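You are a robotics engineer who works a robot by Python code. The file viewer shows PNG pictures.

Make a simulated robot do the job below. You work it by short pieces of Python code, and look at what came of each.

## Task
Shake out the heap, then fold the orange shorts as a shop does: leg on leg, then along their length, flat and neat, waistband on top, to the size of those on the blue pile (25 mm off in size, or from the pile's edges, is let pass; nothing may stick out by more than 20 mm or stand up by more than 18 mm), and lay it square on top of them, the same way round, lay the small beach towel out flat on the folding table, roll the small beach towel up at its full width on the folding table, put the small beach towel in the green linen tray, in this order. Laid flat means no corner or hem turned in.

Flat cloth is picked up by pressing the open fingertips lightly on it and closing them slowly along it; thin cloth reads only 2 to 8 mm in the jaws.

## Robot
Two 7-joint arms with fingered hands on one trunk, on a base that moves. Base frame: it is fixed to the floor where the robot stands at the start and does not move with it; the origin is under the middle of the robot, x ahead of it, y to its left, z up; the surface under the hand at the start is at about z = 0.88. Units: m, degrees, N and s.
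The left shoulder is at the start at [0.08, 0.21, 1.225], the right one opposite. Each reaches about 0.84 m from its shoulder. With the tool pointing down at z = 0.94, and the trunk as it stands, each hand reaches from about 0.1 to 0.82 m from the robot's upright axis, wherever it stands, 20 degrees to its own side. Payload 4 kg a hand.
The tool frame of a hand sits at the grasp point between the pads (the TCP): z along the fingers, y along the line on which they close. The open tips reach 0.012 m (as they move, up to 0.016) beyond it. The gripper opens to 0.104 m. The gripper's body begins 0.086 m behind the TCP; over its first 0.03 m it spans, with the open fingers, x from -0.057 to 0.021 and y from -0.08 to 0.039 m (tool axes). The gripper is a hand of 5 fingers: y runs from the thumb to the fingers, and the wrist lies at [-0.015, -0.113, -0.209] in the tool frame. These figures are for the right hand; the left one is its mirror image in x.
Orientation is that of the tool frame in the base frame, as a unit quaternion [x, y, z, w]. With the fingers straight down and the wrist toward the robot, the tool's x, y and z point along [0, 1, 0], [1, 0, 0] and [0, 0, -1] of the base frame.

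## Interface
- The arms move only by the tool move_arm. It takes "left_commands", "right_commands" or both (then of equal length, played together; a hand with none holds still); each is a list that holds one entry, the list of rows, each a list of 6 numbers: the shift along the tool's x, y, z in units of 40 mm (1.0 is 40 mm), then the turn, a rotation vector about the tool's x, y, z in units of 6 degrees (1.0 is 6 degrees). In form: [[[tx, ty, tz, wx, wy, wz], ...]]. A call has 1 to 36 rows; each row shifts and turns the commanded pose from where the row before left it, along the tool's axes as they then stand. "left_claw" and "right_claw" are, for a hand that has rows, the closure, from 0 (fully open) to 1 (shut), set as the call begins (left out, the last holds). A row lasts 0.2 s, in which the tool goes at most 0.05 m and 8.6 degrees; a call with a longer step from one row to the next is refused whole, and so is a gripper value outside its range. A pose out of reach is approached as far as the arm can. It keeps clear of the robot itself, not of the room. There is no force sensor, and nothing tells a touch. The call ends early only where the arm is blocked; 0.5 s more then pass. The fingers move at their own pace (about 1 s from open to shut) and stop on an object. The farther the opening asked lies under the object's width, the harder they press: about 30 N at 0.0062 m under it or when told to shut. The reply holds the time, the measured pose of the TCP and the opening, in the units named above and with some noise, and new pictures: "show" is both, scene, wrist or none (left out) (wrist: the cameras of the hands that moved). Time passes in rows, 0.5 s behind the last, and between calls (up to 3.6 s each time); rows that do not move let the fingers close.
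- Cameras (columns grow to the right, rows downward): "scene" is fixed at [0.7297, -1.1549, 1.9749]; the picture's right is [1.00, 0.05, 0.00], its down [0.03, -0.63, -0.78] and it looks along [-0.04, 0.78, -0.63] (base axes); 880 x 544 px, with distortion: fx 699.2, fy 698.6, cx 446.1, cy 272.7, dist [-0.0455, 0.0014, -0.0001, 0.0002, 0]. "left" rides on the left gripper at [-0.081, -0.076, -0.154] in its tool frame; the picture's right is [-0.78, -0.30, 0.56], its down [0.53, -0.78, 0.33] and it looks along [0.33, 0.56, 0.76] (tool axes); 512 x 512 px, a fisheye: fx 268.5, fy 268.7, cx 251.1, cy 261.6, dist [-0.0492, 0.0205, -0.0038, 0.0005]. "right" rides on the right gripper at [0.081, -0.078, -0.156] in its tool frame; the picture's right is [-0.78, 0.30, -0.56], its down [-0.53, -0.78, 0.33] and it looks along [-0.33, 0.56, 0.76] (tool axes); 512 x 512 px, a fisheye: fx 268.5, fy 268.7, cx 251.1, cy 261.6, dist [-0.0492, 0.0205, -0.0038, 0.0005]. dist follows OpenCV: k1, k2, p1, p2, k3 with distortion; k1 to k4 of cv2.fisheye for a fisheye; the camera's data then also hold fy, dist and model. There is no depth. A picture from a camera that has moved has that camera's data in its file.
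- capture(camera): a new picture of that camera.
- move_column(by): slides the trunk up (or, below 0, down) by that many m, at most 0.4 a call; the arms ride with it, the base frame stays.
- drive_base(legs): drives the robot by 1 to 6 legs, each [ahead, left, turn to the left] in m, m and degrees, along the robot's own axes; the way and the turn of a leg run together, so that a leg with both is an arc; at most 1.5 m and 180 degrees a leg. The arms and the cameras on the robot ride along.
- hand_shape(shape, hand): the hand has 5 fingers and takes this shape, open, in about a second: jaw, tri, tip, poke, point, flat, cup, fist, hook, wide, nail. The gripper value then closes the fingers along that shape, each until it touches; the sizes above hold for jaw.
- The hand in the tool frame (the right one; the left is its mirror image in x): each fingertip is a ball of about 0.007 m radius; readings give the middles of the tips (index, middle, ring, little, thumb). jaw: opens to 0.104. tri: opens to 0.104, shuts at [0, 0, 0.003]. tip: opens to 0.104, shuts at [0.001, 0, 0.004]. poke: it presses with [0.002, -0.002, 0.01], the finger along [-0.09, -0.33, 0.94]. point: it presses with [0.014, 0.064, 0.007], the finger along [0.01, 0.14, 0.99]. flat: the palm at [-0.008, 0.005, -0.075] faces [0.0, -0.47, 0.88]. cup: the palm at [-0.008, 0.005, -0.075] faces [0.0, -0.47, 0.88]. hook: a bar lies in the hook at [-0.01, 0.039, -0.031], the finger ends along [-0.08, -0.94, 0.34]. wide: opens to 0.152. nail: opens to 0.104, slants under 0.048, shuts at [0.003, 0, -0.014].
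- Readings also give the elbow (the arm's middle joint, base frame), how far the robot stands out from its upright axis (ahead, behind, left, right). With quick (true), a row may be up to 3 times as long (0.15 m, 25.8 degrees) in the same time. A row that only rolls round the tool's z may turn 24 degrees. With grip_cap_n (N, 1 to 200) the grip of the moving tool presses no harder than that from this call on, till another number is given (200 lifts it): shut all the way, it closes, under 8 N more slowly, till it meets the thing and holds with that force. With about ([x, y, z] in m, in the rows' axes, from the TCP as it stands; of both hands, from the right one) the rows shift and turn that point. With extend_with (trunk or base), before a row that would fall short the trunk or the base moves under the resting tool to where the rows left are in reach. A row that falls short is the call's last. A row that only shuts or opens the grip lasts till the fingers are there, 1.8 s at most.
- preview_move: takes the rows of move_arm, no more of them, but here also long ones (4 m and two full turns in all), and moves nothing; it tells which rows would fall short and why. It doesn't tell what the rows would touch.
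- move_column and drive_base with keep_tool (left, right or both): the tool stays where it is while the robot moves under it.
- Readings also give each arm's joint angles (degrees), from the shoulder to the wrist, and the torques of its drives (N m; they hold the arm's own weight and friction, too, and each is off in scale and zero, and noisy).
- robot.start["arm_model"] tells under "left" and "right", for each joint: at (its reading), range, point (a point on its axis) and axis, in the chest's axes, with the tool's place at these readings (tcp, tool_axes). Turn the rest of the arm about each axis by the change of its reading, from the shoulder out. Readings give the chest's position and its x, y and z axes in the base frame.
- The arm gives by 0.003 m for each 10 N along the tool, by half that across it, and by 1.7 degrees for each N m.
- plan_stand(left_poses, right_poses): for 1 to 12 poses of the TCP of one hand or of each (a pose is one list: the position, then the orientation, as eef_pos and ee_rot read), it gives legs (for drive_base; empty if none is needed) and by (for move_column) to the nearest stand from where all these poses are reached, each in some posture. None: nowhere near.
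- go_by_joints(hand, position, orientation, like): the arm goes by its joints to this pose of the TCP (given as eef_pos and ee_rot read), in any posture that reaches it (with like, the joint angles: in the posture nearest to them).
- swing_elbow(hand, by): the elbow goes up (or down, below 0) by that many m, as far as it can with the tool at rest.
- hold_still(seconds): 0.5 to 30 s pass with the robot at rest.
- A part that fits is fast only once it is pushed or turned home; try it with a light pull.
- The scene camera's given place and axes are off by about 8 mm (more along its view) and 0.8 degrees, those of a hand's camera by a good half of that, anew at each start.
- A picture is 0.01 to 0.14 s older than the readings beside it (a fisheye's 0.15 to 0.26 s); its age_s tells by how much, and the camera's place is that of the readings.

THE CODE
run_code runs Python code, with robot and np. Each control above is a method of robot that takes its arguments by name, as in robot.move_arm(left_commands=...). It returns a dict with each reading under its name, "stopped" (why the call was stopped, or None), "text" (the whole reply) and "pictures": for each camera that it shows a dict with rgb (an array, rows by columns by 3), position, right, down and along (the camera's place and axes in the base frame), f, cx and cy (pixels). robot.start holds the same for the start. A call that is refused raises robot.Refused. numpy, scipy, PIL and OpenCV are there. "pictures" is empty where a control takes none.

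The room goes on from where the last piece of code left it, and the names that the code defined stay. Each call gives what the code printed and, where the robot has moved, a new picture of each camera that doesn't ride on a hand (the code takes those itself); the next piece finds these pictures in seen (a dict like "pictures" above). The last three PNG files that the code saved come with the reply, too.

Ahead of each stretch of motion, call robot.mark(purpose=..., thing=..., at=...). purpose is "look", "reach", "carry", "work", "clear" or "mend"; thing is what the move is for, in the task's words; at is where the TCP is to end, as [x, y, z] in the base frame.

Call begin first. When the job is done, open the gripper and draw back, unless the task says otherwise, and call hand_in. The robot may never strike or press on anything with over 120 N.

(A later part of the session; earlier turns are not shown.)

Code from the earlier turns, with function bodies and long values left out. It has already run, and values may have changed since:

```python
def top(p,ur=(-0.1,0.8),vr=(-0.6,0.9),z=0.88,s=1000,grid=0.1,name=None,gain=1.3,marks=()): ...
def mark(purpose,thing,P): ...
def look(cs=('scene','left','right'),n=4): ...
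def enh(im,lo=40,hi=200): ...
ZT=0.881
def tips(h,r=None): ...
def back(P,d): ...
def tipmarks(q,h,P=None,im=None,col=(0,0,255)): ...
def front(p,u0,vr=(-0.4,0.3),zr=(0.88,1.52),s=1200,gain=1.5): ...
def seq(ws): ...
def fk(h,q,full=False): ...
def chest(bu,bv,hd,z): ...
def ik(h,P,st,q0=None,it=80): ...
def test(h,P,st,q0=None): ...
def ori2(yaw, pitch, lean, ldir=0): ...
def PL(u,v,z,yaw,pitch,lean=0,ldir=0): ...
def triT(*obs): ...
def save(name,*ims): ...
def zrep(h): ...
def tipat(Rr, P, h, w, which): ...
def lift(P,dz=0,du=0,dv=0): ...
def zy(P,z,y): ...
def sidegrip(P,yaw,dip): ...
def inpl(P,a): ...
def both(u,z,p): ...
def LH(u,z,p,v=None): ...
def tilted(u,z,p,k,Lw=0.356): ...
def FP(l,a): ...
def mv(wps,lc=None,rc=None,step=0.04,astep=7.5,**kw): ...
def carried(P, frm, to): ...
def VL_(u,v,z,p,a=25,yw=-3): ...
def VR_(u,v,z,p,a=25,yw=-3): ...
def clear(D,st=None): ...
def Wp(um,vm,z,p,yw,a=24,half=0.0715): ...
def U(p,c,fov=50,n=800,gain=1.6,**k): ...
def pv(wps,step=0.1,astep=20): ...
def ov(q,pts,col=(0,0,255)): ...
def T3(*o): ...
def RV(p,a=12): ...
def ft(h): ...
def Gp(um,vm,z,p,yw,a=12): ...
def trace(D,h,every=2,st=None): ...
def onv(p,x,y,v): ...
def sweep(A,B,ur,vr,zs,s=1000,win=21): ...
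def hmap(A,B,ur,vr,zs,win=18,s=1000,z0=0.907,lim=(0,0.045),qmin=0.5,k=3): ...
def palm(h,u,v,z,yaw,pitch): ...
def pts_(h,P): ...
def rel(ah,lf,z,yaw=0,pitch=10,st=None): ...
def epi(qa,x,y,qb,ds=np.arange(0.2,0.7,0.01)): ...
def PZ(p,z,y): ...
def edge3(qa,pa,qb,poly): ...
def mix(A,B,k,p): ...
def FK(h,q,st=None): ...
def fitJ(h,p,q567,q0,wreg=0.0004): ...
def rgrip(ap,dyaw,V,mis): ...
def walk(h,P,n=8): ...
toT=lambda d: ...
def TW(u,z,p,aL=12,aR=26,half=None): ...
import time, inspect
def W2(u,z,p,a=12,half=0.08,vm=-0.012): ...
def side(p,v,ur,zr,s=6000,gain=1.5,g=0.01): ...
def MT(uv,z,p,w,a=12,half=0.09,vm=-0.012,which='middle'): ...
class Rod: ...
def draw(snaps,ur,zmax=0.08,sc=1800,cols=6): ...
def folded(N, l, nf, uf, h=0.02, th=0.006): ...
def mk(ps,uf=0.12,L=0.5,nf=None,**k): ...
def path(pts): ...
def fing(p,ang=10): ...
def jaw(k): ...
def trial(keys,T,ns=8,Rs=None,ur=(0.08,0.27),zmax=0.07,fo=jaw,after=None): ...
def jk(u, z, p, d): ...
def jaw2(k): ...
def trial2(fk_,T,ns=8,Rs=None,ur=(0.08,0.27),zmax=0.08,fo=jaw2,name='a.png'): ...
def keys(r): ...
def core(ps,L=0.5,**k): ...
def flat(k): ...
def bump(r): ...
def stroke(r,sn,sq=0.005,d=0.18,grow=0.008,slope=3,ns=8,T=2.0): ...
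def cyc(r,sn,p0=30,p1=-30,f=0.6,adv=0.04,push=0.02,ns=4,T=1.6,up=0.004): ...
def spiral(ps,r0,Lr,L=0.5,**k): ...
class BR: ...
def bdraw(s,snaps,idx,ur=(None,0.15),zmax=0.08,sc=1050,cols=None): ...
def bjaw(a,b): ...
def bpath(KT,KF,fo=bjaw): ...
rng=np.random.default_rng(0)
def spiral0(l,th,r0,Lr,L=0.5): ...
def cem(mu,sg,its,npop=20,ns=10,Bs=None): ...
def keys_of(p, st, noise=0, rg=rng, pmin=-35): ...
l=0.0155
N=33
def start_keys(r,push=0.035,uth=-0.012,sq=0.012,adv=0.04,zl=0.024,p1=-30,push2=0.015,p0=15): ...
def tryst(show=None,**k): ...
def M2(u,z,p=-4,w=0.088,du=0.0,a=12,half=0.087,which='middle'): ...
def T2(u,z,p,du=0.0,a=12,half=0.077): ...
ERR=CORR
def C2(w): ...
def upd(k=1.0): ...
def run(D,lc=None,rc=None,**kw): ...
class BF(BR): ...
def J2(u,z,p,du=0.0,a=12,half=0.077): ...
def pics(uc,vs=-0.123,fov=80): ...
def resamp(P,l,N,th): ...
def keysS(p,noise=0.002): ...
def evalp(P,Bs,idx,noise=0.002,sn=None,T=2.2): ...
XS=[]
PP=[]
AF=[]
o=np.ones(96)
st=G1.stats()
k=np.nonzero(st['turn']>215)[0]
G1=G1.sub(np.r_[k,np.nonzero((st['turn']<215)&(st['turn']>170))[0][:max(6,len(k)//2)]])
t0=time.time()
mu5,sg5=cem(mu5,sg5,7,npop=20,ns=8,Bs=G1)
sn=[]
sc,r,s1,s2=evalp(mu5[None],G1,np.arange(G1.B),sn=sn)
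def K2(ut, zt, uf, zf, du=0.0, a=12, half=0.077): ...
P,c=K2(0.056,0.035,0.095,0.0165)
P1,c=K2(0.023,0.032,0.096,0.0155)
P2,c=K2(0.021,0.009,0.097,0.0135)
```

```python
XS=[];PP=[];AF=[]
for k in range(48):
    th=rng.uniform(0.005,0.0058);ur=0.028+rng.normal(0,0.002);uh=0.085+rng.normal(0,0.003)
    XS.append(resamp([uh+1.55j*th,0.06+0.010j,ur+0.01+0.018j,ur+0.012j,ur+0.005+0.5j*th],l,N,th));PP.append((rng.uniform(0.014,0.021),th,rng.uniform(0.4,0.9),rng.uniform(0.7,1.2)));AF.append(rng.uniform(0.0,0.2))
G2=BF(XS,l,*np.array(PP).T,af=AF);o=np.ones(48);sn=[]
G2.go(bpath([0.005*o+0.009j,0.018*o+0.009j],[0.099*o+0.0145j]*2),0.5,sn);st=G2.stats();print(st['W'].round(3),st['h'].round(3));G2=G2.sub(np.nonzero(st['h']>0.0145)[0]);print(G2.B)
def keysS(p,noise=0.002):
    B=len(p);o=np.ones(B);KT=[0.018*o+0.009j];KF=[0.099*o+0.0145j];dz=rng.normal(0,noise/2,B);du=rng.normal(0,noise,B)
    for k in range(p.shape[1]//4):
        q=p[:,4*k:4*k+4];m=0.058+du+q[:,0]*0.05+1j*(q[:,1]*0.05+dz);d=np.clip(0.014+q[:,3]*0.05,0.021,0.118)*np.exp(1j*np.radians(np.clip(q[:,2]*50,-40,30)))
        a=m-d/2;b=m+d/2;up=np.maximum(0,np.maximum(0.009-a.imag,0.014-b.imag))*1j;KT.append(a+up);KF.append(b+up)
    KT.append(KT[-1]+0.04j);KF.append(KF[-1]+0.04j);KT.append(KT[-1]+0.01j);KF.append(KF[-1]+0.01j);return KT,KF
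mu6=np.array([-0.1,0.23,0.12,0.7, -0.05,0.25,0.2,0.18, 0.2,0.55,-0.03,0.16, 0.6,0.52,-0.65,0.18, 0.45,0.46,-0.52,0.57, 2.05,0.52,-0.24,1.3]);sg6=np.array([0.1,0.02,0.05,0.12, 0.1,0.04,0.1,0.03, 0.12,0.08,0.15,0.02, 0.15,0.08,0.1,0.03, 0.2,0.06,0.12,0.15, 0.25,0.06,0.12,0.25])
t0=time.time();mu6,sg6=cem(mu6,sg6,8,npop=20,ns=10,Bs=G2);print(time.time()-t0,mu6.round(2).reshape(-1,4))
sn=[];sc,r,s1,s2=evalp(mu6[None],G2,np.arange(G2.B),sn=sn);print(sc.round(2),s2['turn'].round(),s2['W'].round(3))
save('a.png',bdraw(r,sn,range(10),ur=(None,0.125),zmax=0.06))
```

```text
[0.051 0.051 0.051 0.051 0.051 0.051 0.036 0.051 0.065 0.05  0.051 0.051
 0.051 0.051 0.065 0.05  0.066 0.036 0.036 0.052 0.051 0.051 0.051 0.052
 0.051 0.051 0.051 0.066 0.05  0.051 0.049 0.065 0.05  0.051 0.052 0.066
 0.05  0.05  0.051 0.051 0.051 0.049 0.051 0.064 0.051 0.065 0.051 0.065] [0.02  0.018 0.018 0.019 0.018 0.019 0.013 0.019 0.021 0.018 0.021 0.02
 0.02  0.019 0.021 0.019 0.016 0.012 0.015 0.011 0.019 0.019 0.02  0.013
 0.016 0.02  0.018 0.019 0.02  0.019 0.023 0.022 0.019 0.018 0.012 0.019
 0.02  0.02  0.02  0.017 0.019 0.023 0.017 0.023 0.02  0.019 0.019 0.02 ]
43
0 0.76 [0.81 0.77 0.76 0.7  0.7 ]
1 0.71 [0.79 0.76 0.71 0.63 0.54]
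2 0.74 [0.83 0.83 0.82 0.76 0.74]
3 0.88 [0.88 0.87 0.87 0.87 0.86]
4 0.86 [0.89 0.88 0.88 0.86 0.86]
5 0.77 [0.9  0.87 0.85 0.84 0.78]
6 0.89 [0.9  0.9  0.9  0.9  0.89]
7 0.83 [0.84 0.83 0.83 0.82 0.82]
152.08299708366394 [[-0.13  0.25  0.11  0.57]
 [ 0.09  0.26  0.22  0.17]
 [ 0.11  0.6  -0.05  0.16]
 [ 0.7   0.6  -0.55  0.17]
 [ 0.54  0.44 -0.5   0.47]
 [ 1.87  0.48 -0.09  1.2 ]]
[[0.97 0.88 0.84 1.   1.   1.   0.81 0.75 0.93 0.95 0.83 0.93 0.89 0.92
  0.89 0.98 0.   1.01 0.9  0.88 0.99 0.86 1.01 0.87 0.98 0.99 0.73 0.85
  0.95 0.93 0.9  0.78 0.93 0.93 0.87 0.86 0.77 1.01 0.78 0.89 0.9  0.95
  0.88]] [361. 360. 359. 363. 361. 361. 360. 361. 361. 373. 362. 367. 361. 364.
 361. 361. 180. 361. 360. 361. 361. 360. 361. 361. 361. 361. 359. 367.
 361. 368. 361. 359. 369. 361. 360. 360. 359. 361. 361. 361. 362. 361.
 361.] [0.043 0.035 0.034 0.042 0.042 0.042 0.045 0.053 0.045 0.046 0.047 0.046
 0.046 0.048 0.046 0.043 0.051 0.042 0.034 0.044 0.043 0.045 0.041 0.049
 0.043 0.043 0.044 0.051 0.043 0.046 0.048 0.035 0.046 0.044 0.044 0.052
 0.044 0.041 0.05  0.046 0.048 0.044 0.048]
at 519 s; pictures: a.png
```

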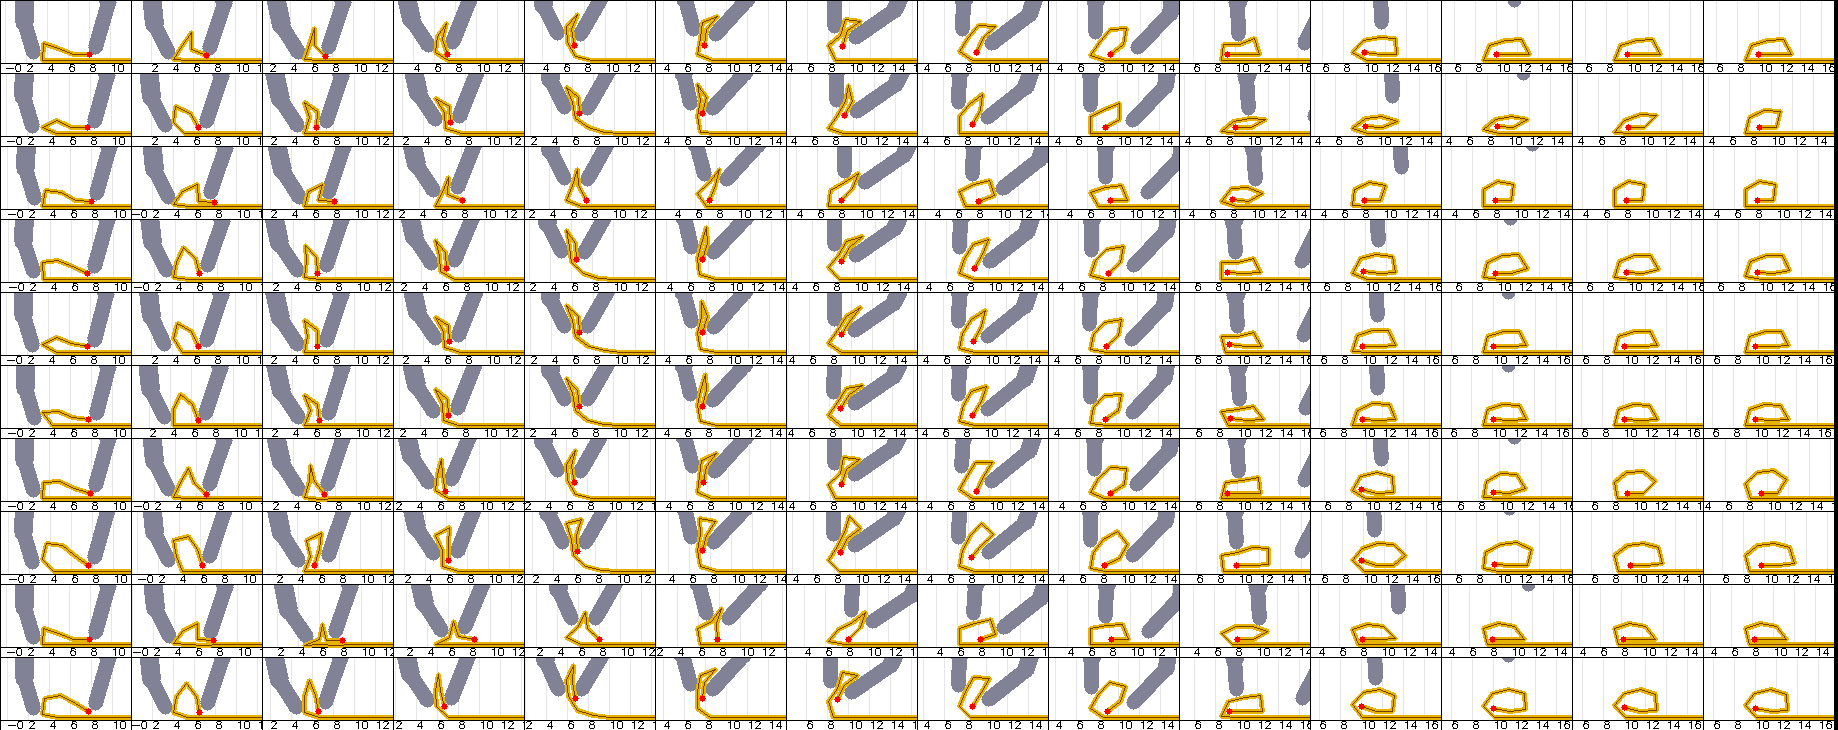

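```python
ERR['left']=np.array([0,0,0.0035]);ERR['right']=np.array([0,0,0.001])
P,c=K2(0.031,0.0092,0.075,0.0138);mv([(*P,0.003)],lc=c,rc=c);print(tips('left').round(4),tips('right').round(4))
S,L,R=look(n=4);a=side(S,-0.123,(-0.01,0.12),(0.865,0.955))
P,c=K2(0.047,0.0105,0.069,0.0142);mv([(*P,0.003)],lc=0.91,rc=0.91);print(tips('left').round(4),tips('right').round(4))
S,L,R=look(n=6);pics(0.06);save('a.png',a)
```

```text
[[0.0664 0.0715 0.9001]
 [0.0689 0.0874 0.8972]
 [0.0713 0.1047 0.8958]
 [0.0701 0.1227 0.9042]
 [0.0435 0.0768 0.8976]] [[ 0.0673 -0.0701  0.8981]
 [ 0.0716 -0.0866  0.895 ]
 [ 0.0707 -0.1036  0.8941]
 [ 0.0717 -0.1213  0.9022]
 [ 0.0489 -0.0758  0.8984]]
[[0.0679 0.0708 0.8988]
 [0.0692 0.0879 0.8942]
 [0.0659 0.1065 0.8931]
 [0.0651 0.1222 0.9018]
 [0.0489 0.0772 0.8925]] [[ 0.069  -0.0687  0.9001]
 [ 0.0702 -0.0854  0.8964]
 [ 0.0649 -0.1034  0.8956]
 [ 0.0633 -0.119   0.9045]
 [ 0.0519 -0.0736  0.8959]]
at 522 s; pictures: scene, c.png, b.png, a.png
```

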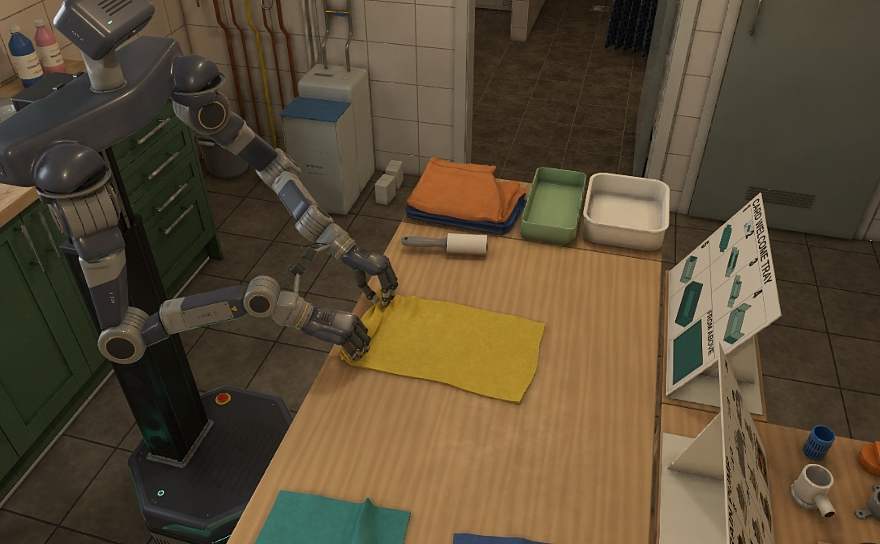

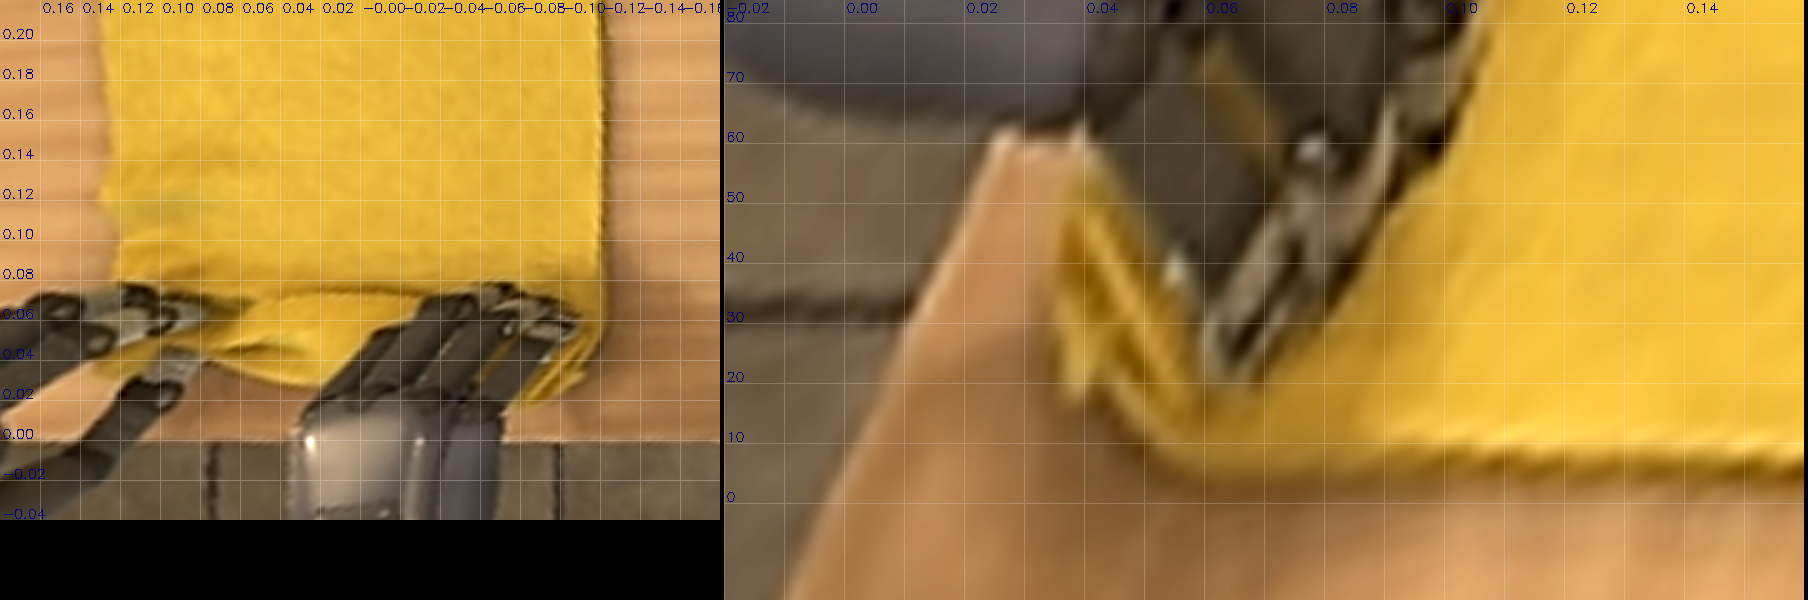

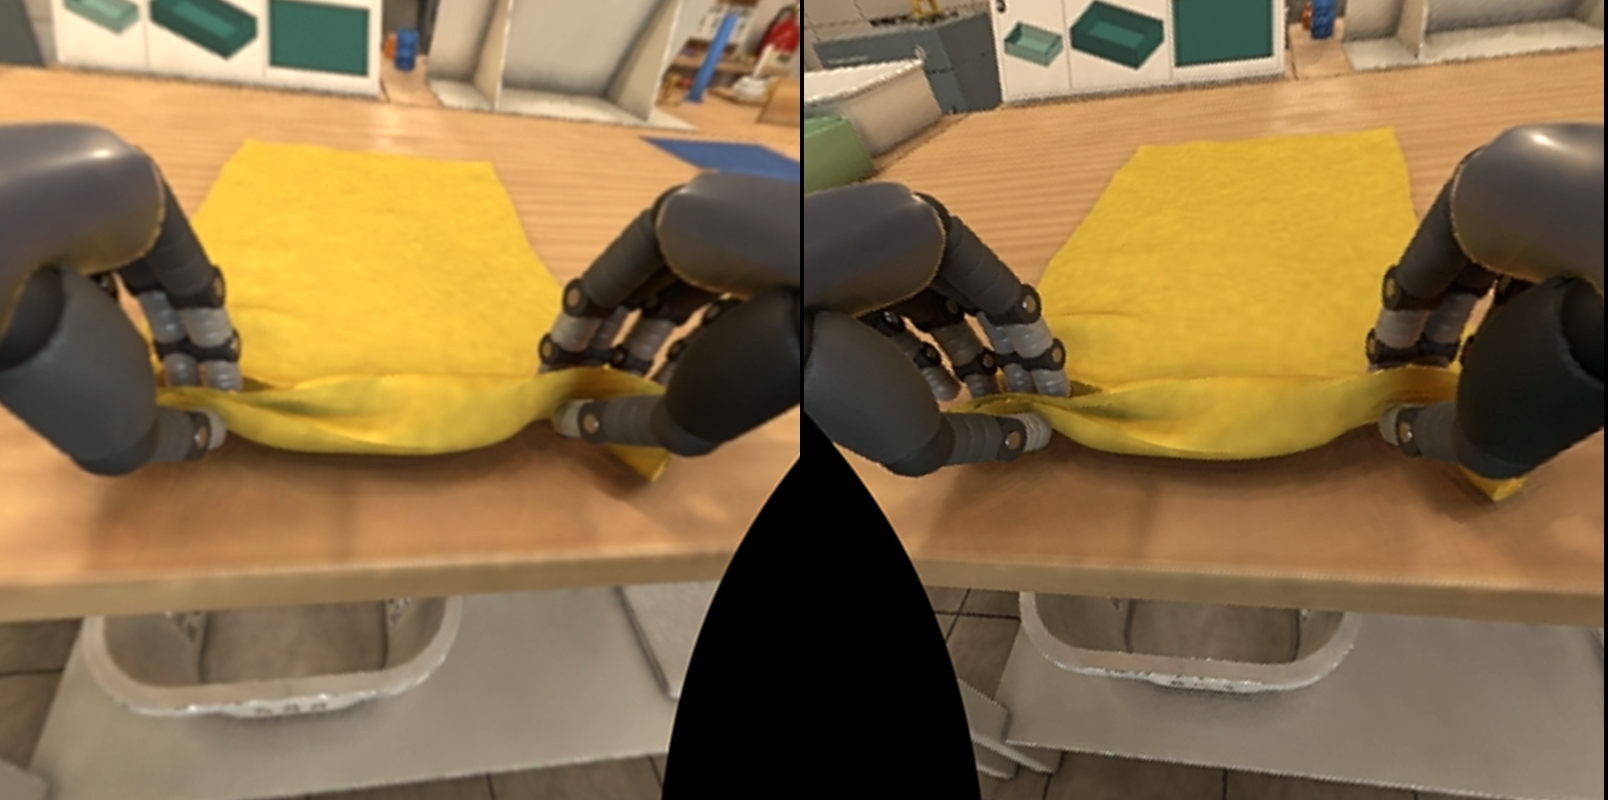

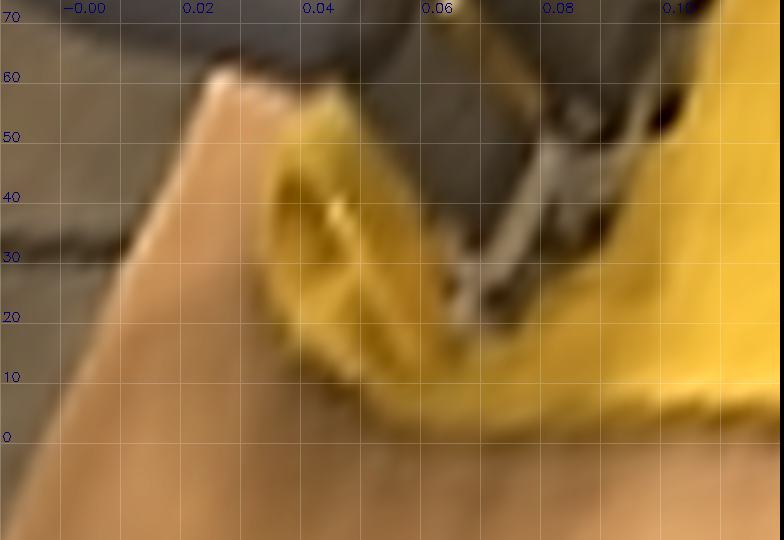

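```python
S,L,R=look(n=10)
save('a.png',U(L,(0.055,-0.085,0.9),fov=26,n=620,gain=1.6),U(R,(0.055,-0.075,0.9),fov=34,n=620,gain=1.6),U(S,(0.05,-0.11,0.9),fov=4,n=620,gain=1.6))
save('b.png',U(R,(0.055,0.08,0.9),fov=26,n=620,gain=1.6),U(L,(0.055,0.07,0.9),fov=34,n=620,gain=1.6),U(S,(0.06,0.08,0.9),fov=4.5,n=620,gain=1.6))
save('c.png',top(S,(-0.02,0.5),(-0.18,0.18),0.886,1600,0.05,gain=1.4))
```

```text
at 522 s; pictures: a.png, b.png, c.png
```

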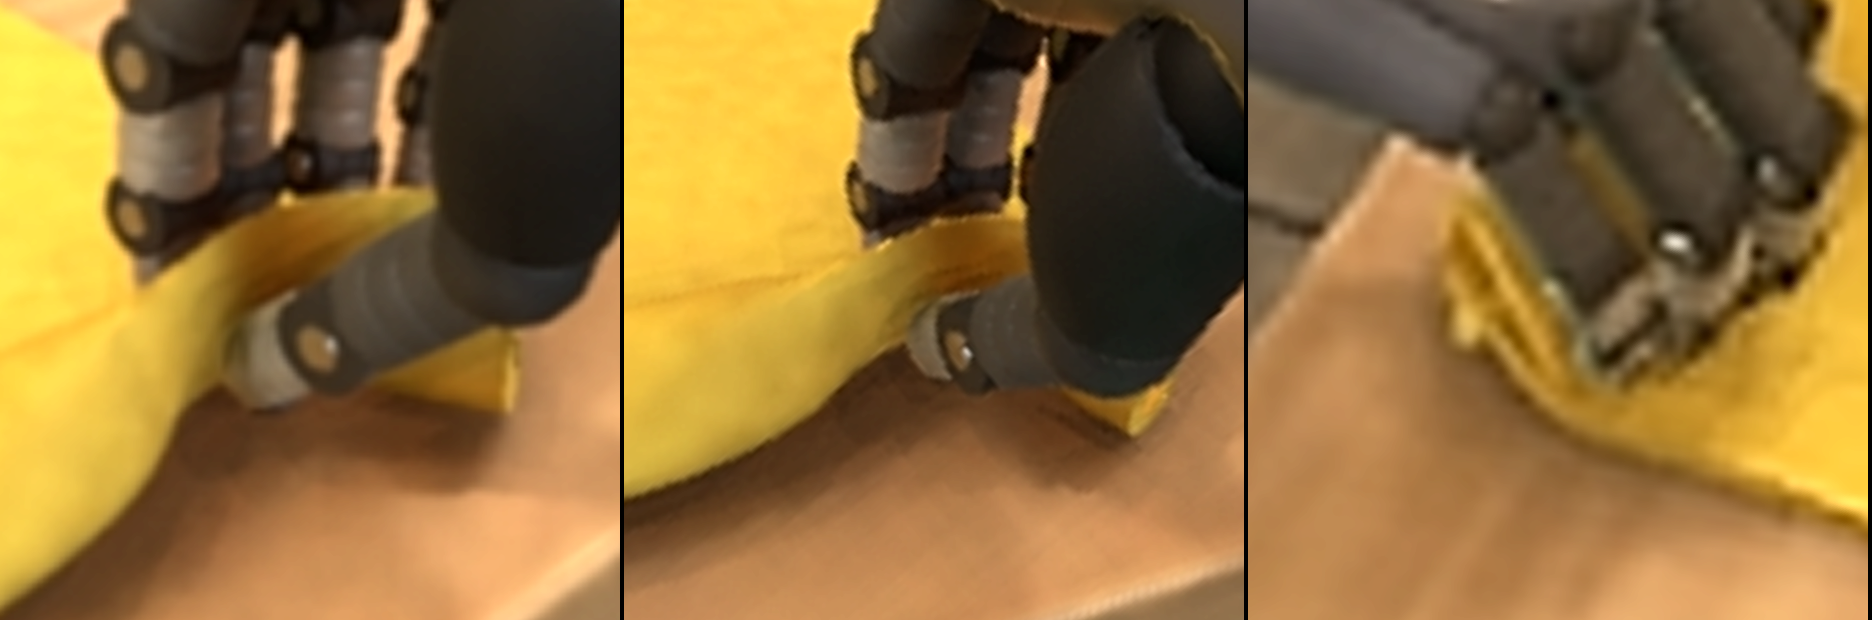

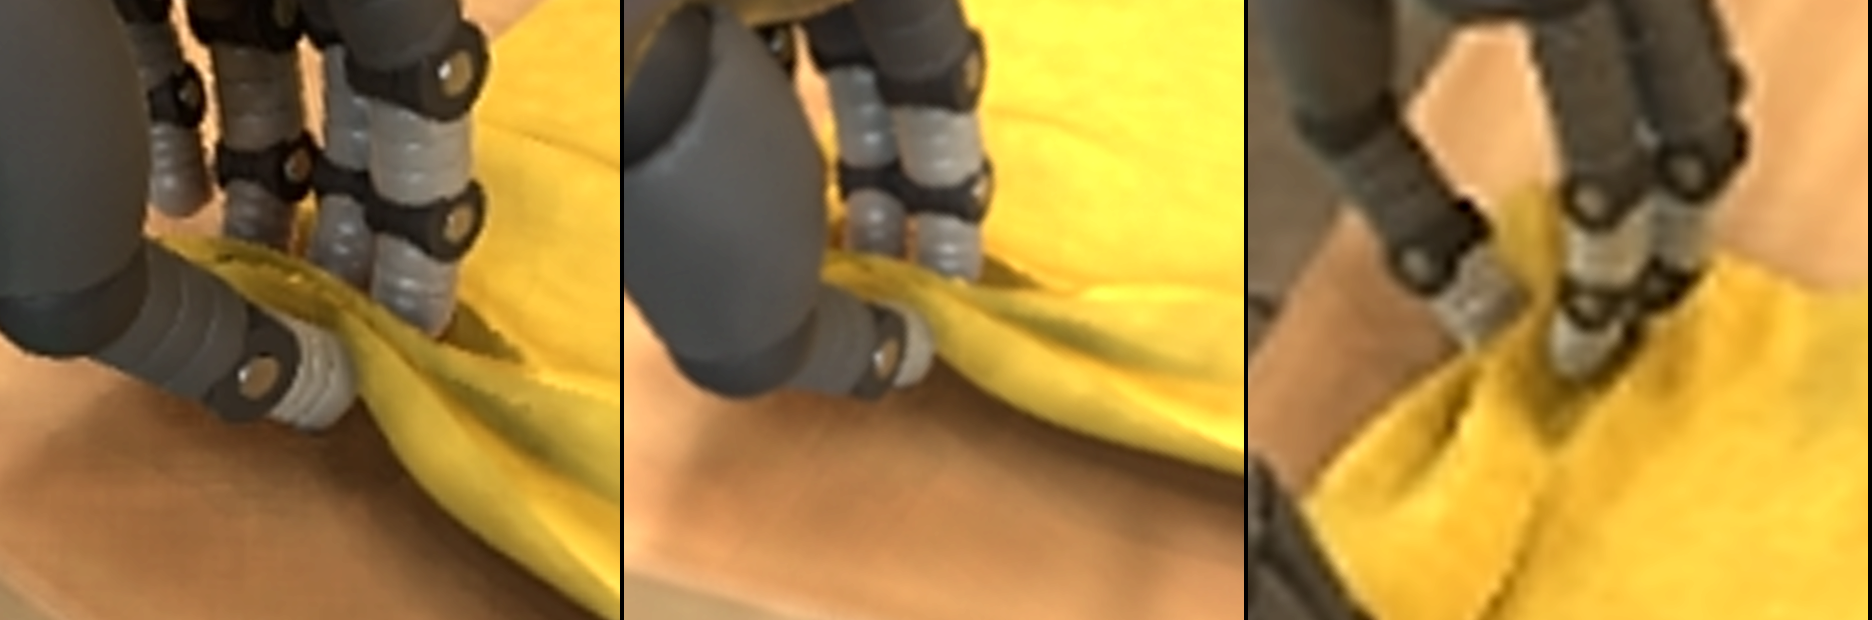

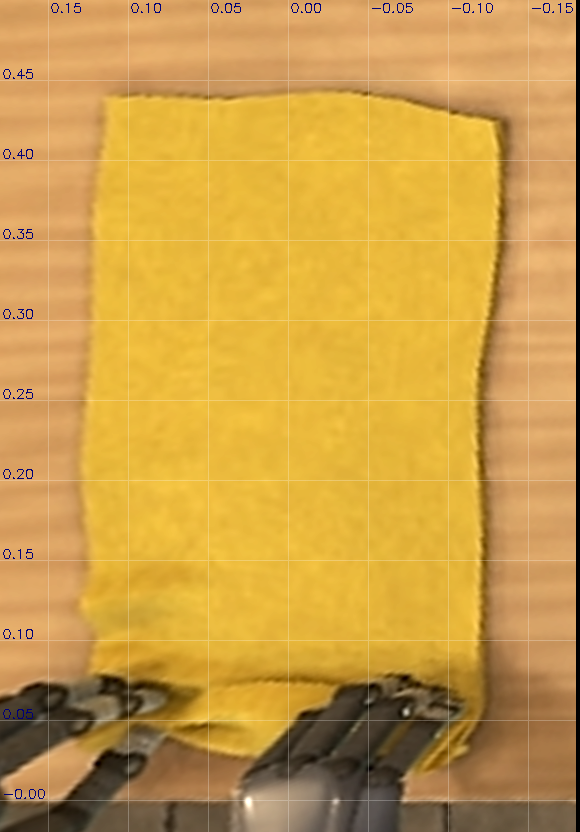

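```python
def JJ(l,r): return (J2(*l)[0],J2(*r)[1])
mv([(*JJ((0.058,0.028,8),(0.059,0.02,8)),0.008),(*JJ((0.066,0.043,-4),(0.065,0.028,-4)),0.008)],astep=6)
print(tips('left').round(4),tips('right').round(4))
S,L,R=look(n=6);pics(0.06);save('a.png',U(S,(0.06,-0.09,0.91),fov=5,n=620,gain=1.6),U(S,(0.06,0.07,0.91),fov=5,n=620,gain=1.6))
```

```text
[[0.0747 0.0725 0.9261]
 [0.0738 0.0888 0.9228]
 [0.0683 0.1058 0.9236]
 [0.0699 0.1239 0.9323]
 [0.0523 0.0772 0.9275]] [[ 0.0767 -0.0706  0.9077]
 [ 0.076  -0.0873  0.9044]
 [ 0.07   -0.1048  0.9058]
 [ 0.0728 -0.1211  0.9142]
 [ 0.0545 -0.0755  0.9095]]
at 524 s; pictures: scene, c.png, b.png, a.png
```

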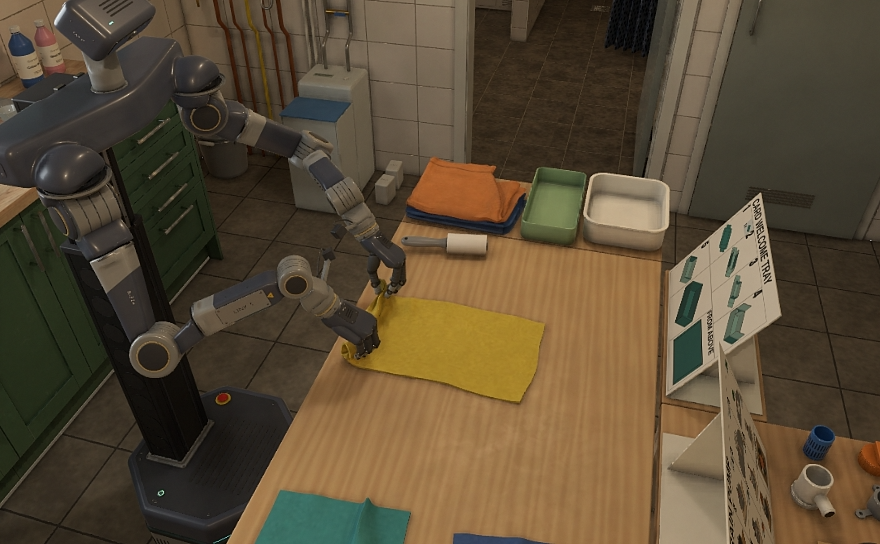

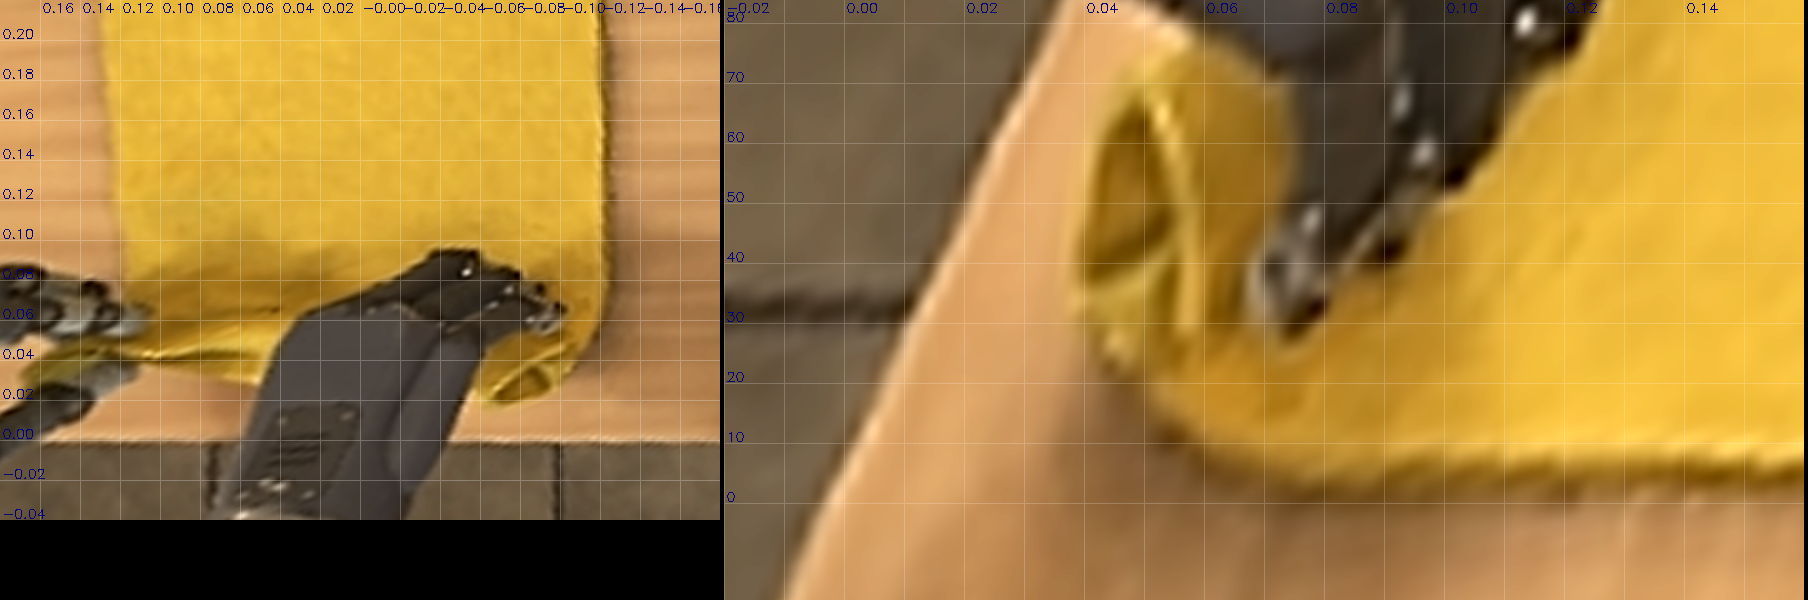

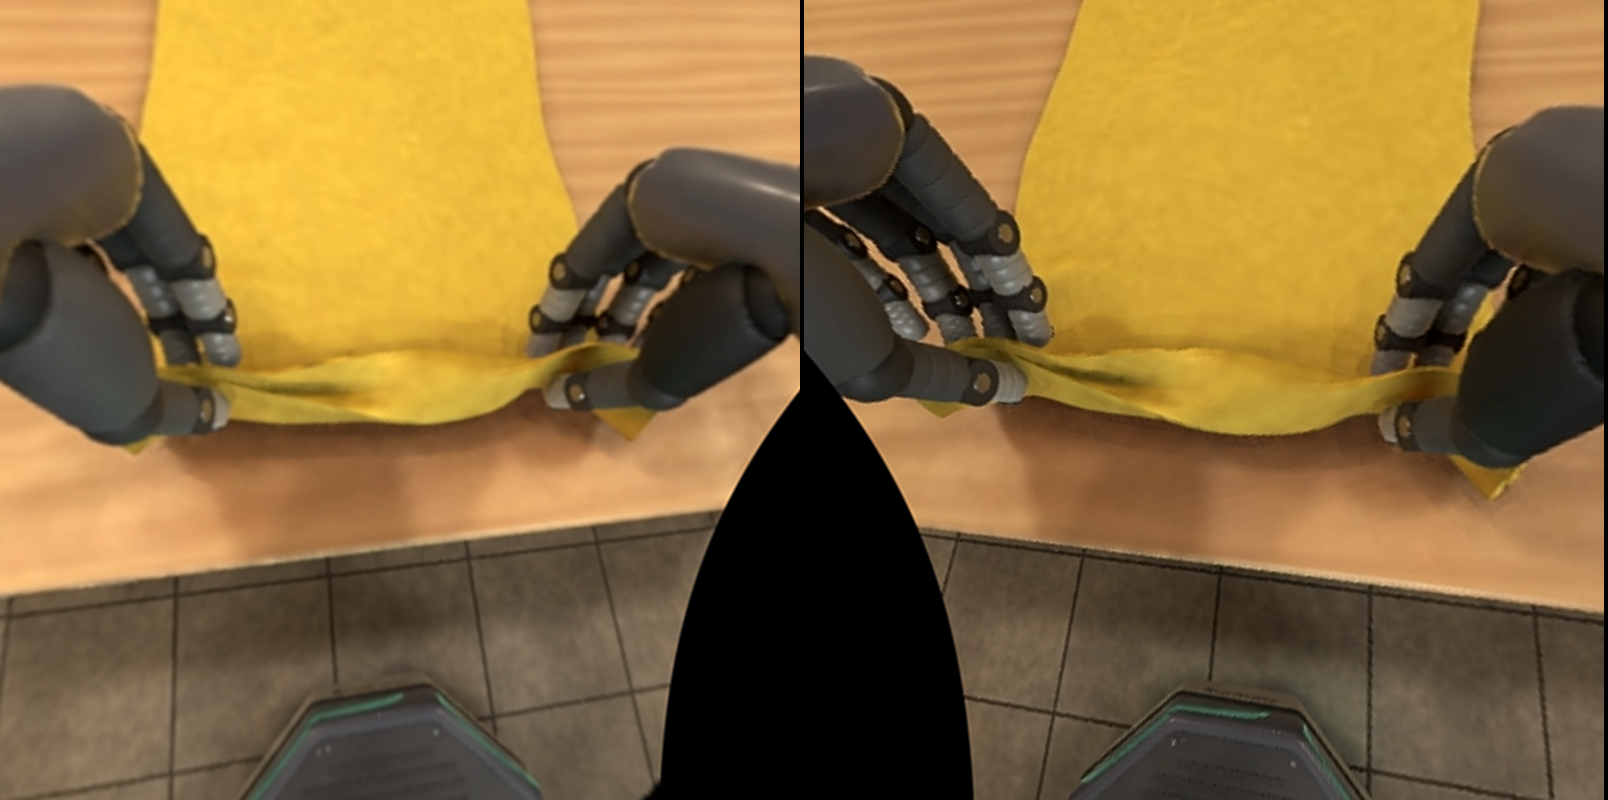

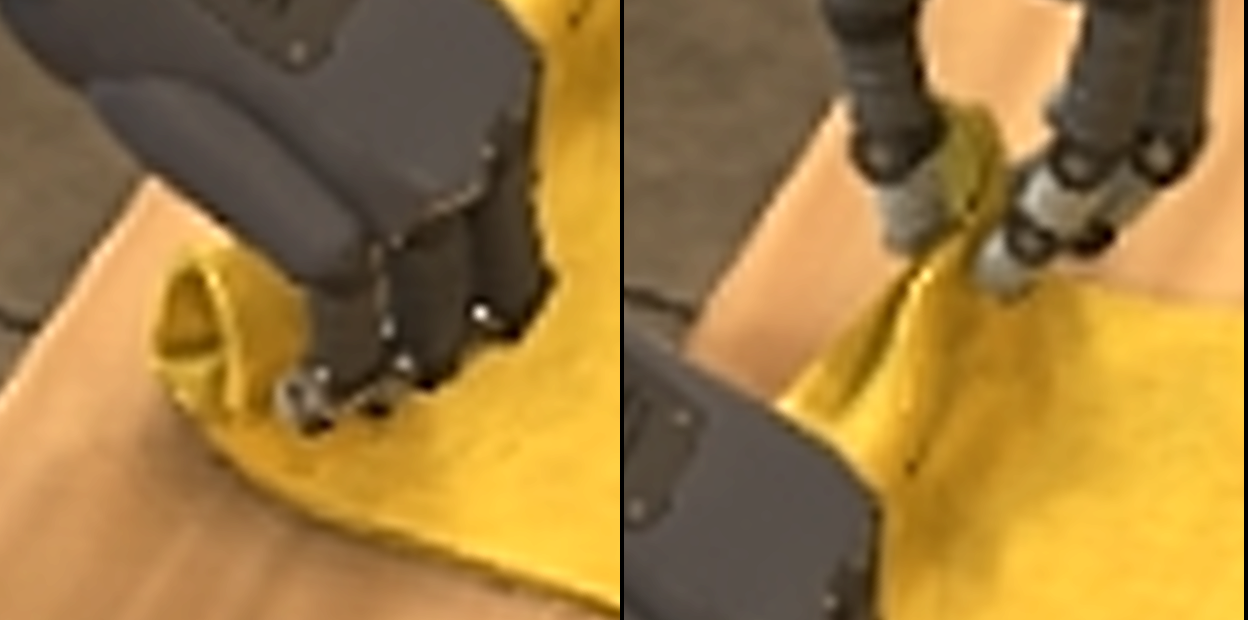

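```python
mv([(*JJ((0.085,0.04,-18),(0.08,0.029,-18)),0.008),(*JJ((0.099,0.029,-32),(0.094,0.025,-32)),0.008)],astep=6)
print(tips('left').round(4),tips('right').round(4))
S,L,R=look(n=4);a=side(S,-0.12,(0.02,0.15),(0.865,0.965));a2=U(S,(0.09,0.07,0.91),fov=5,n=600,gain=1.6)
P,c=K2(0.076,0.031,0.107,0.0148,0.002);mv([(*P,0.005)],lc=c,rc=c)
print(c,tips('left').round(4),tips('right').round(4))
S,L,R=look(n=6);pics(0.08);save('a.png',a,a2,U(S,(0.09,0.07,0.91),fov=5,n=600,gain=1.6))
```

```text
[[0.1069 0.0724 0.9063]
 [0.1052 0.0879 0.9028]
 [0.0999 0.105  0.9057]
 [0.1063 0.1231 0.913 ]
 [0.0874 0.0773 0.9179]] [[ 0.1041 -0.0696  0.8999]
 [ 0.1013 -0.086   0.8979]
 [ 0.097  -0.1039  0.9013]
 [ 0.1028 -0.1199  0.9079]
 [ 0.0854 -0.0745  0.912 ]]
0.8001782636646407 [[0.1111 0.0734 0.8981]
 [0.1095 0.0891 0.8952]
 [0.1108 0.1068 0.8947]
 [0.1154 0.1244 0.9026]
 [0.0784 0.0787 0.9108]] [[ 0.1068 -0.0702  0.8991]
 [ 0.1073 -0.0867  0.8956]
 [ 0.1064 -0.1037  0.8964]
 [ 0.1105 -0.1219  0.9029]
 [ 0.0743 -0.0766  0.9111]]
at 527 s; pictures: scene, c.png, b.png, a.png
```

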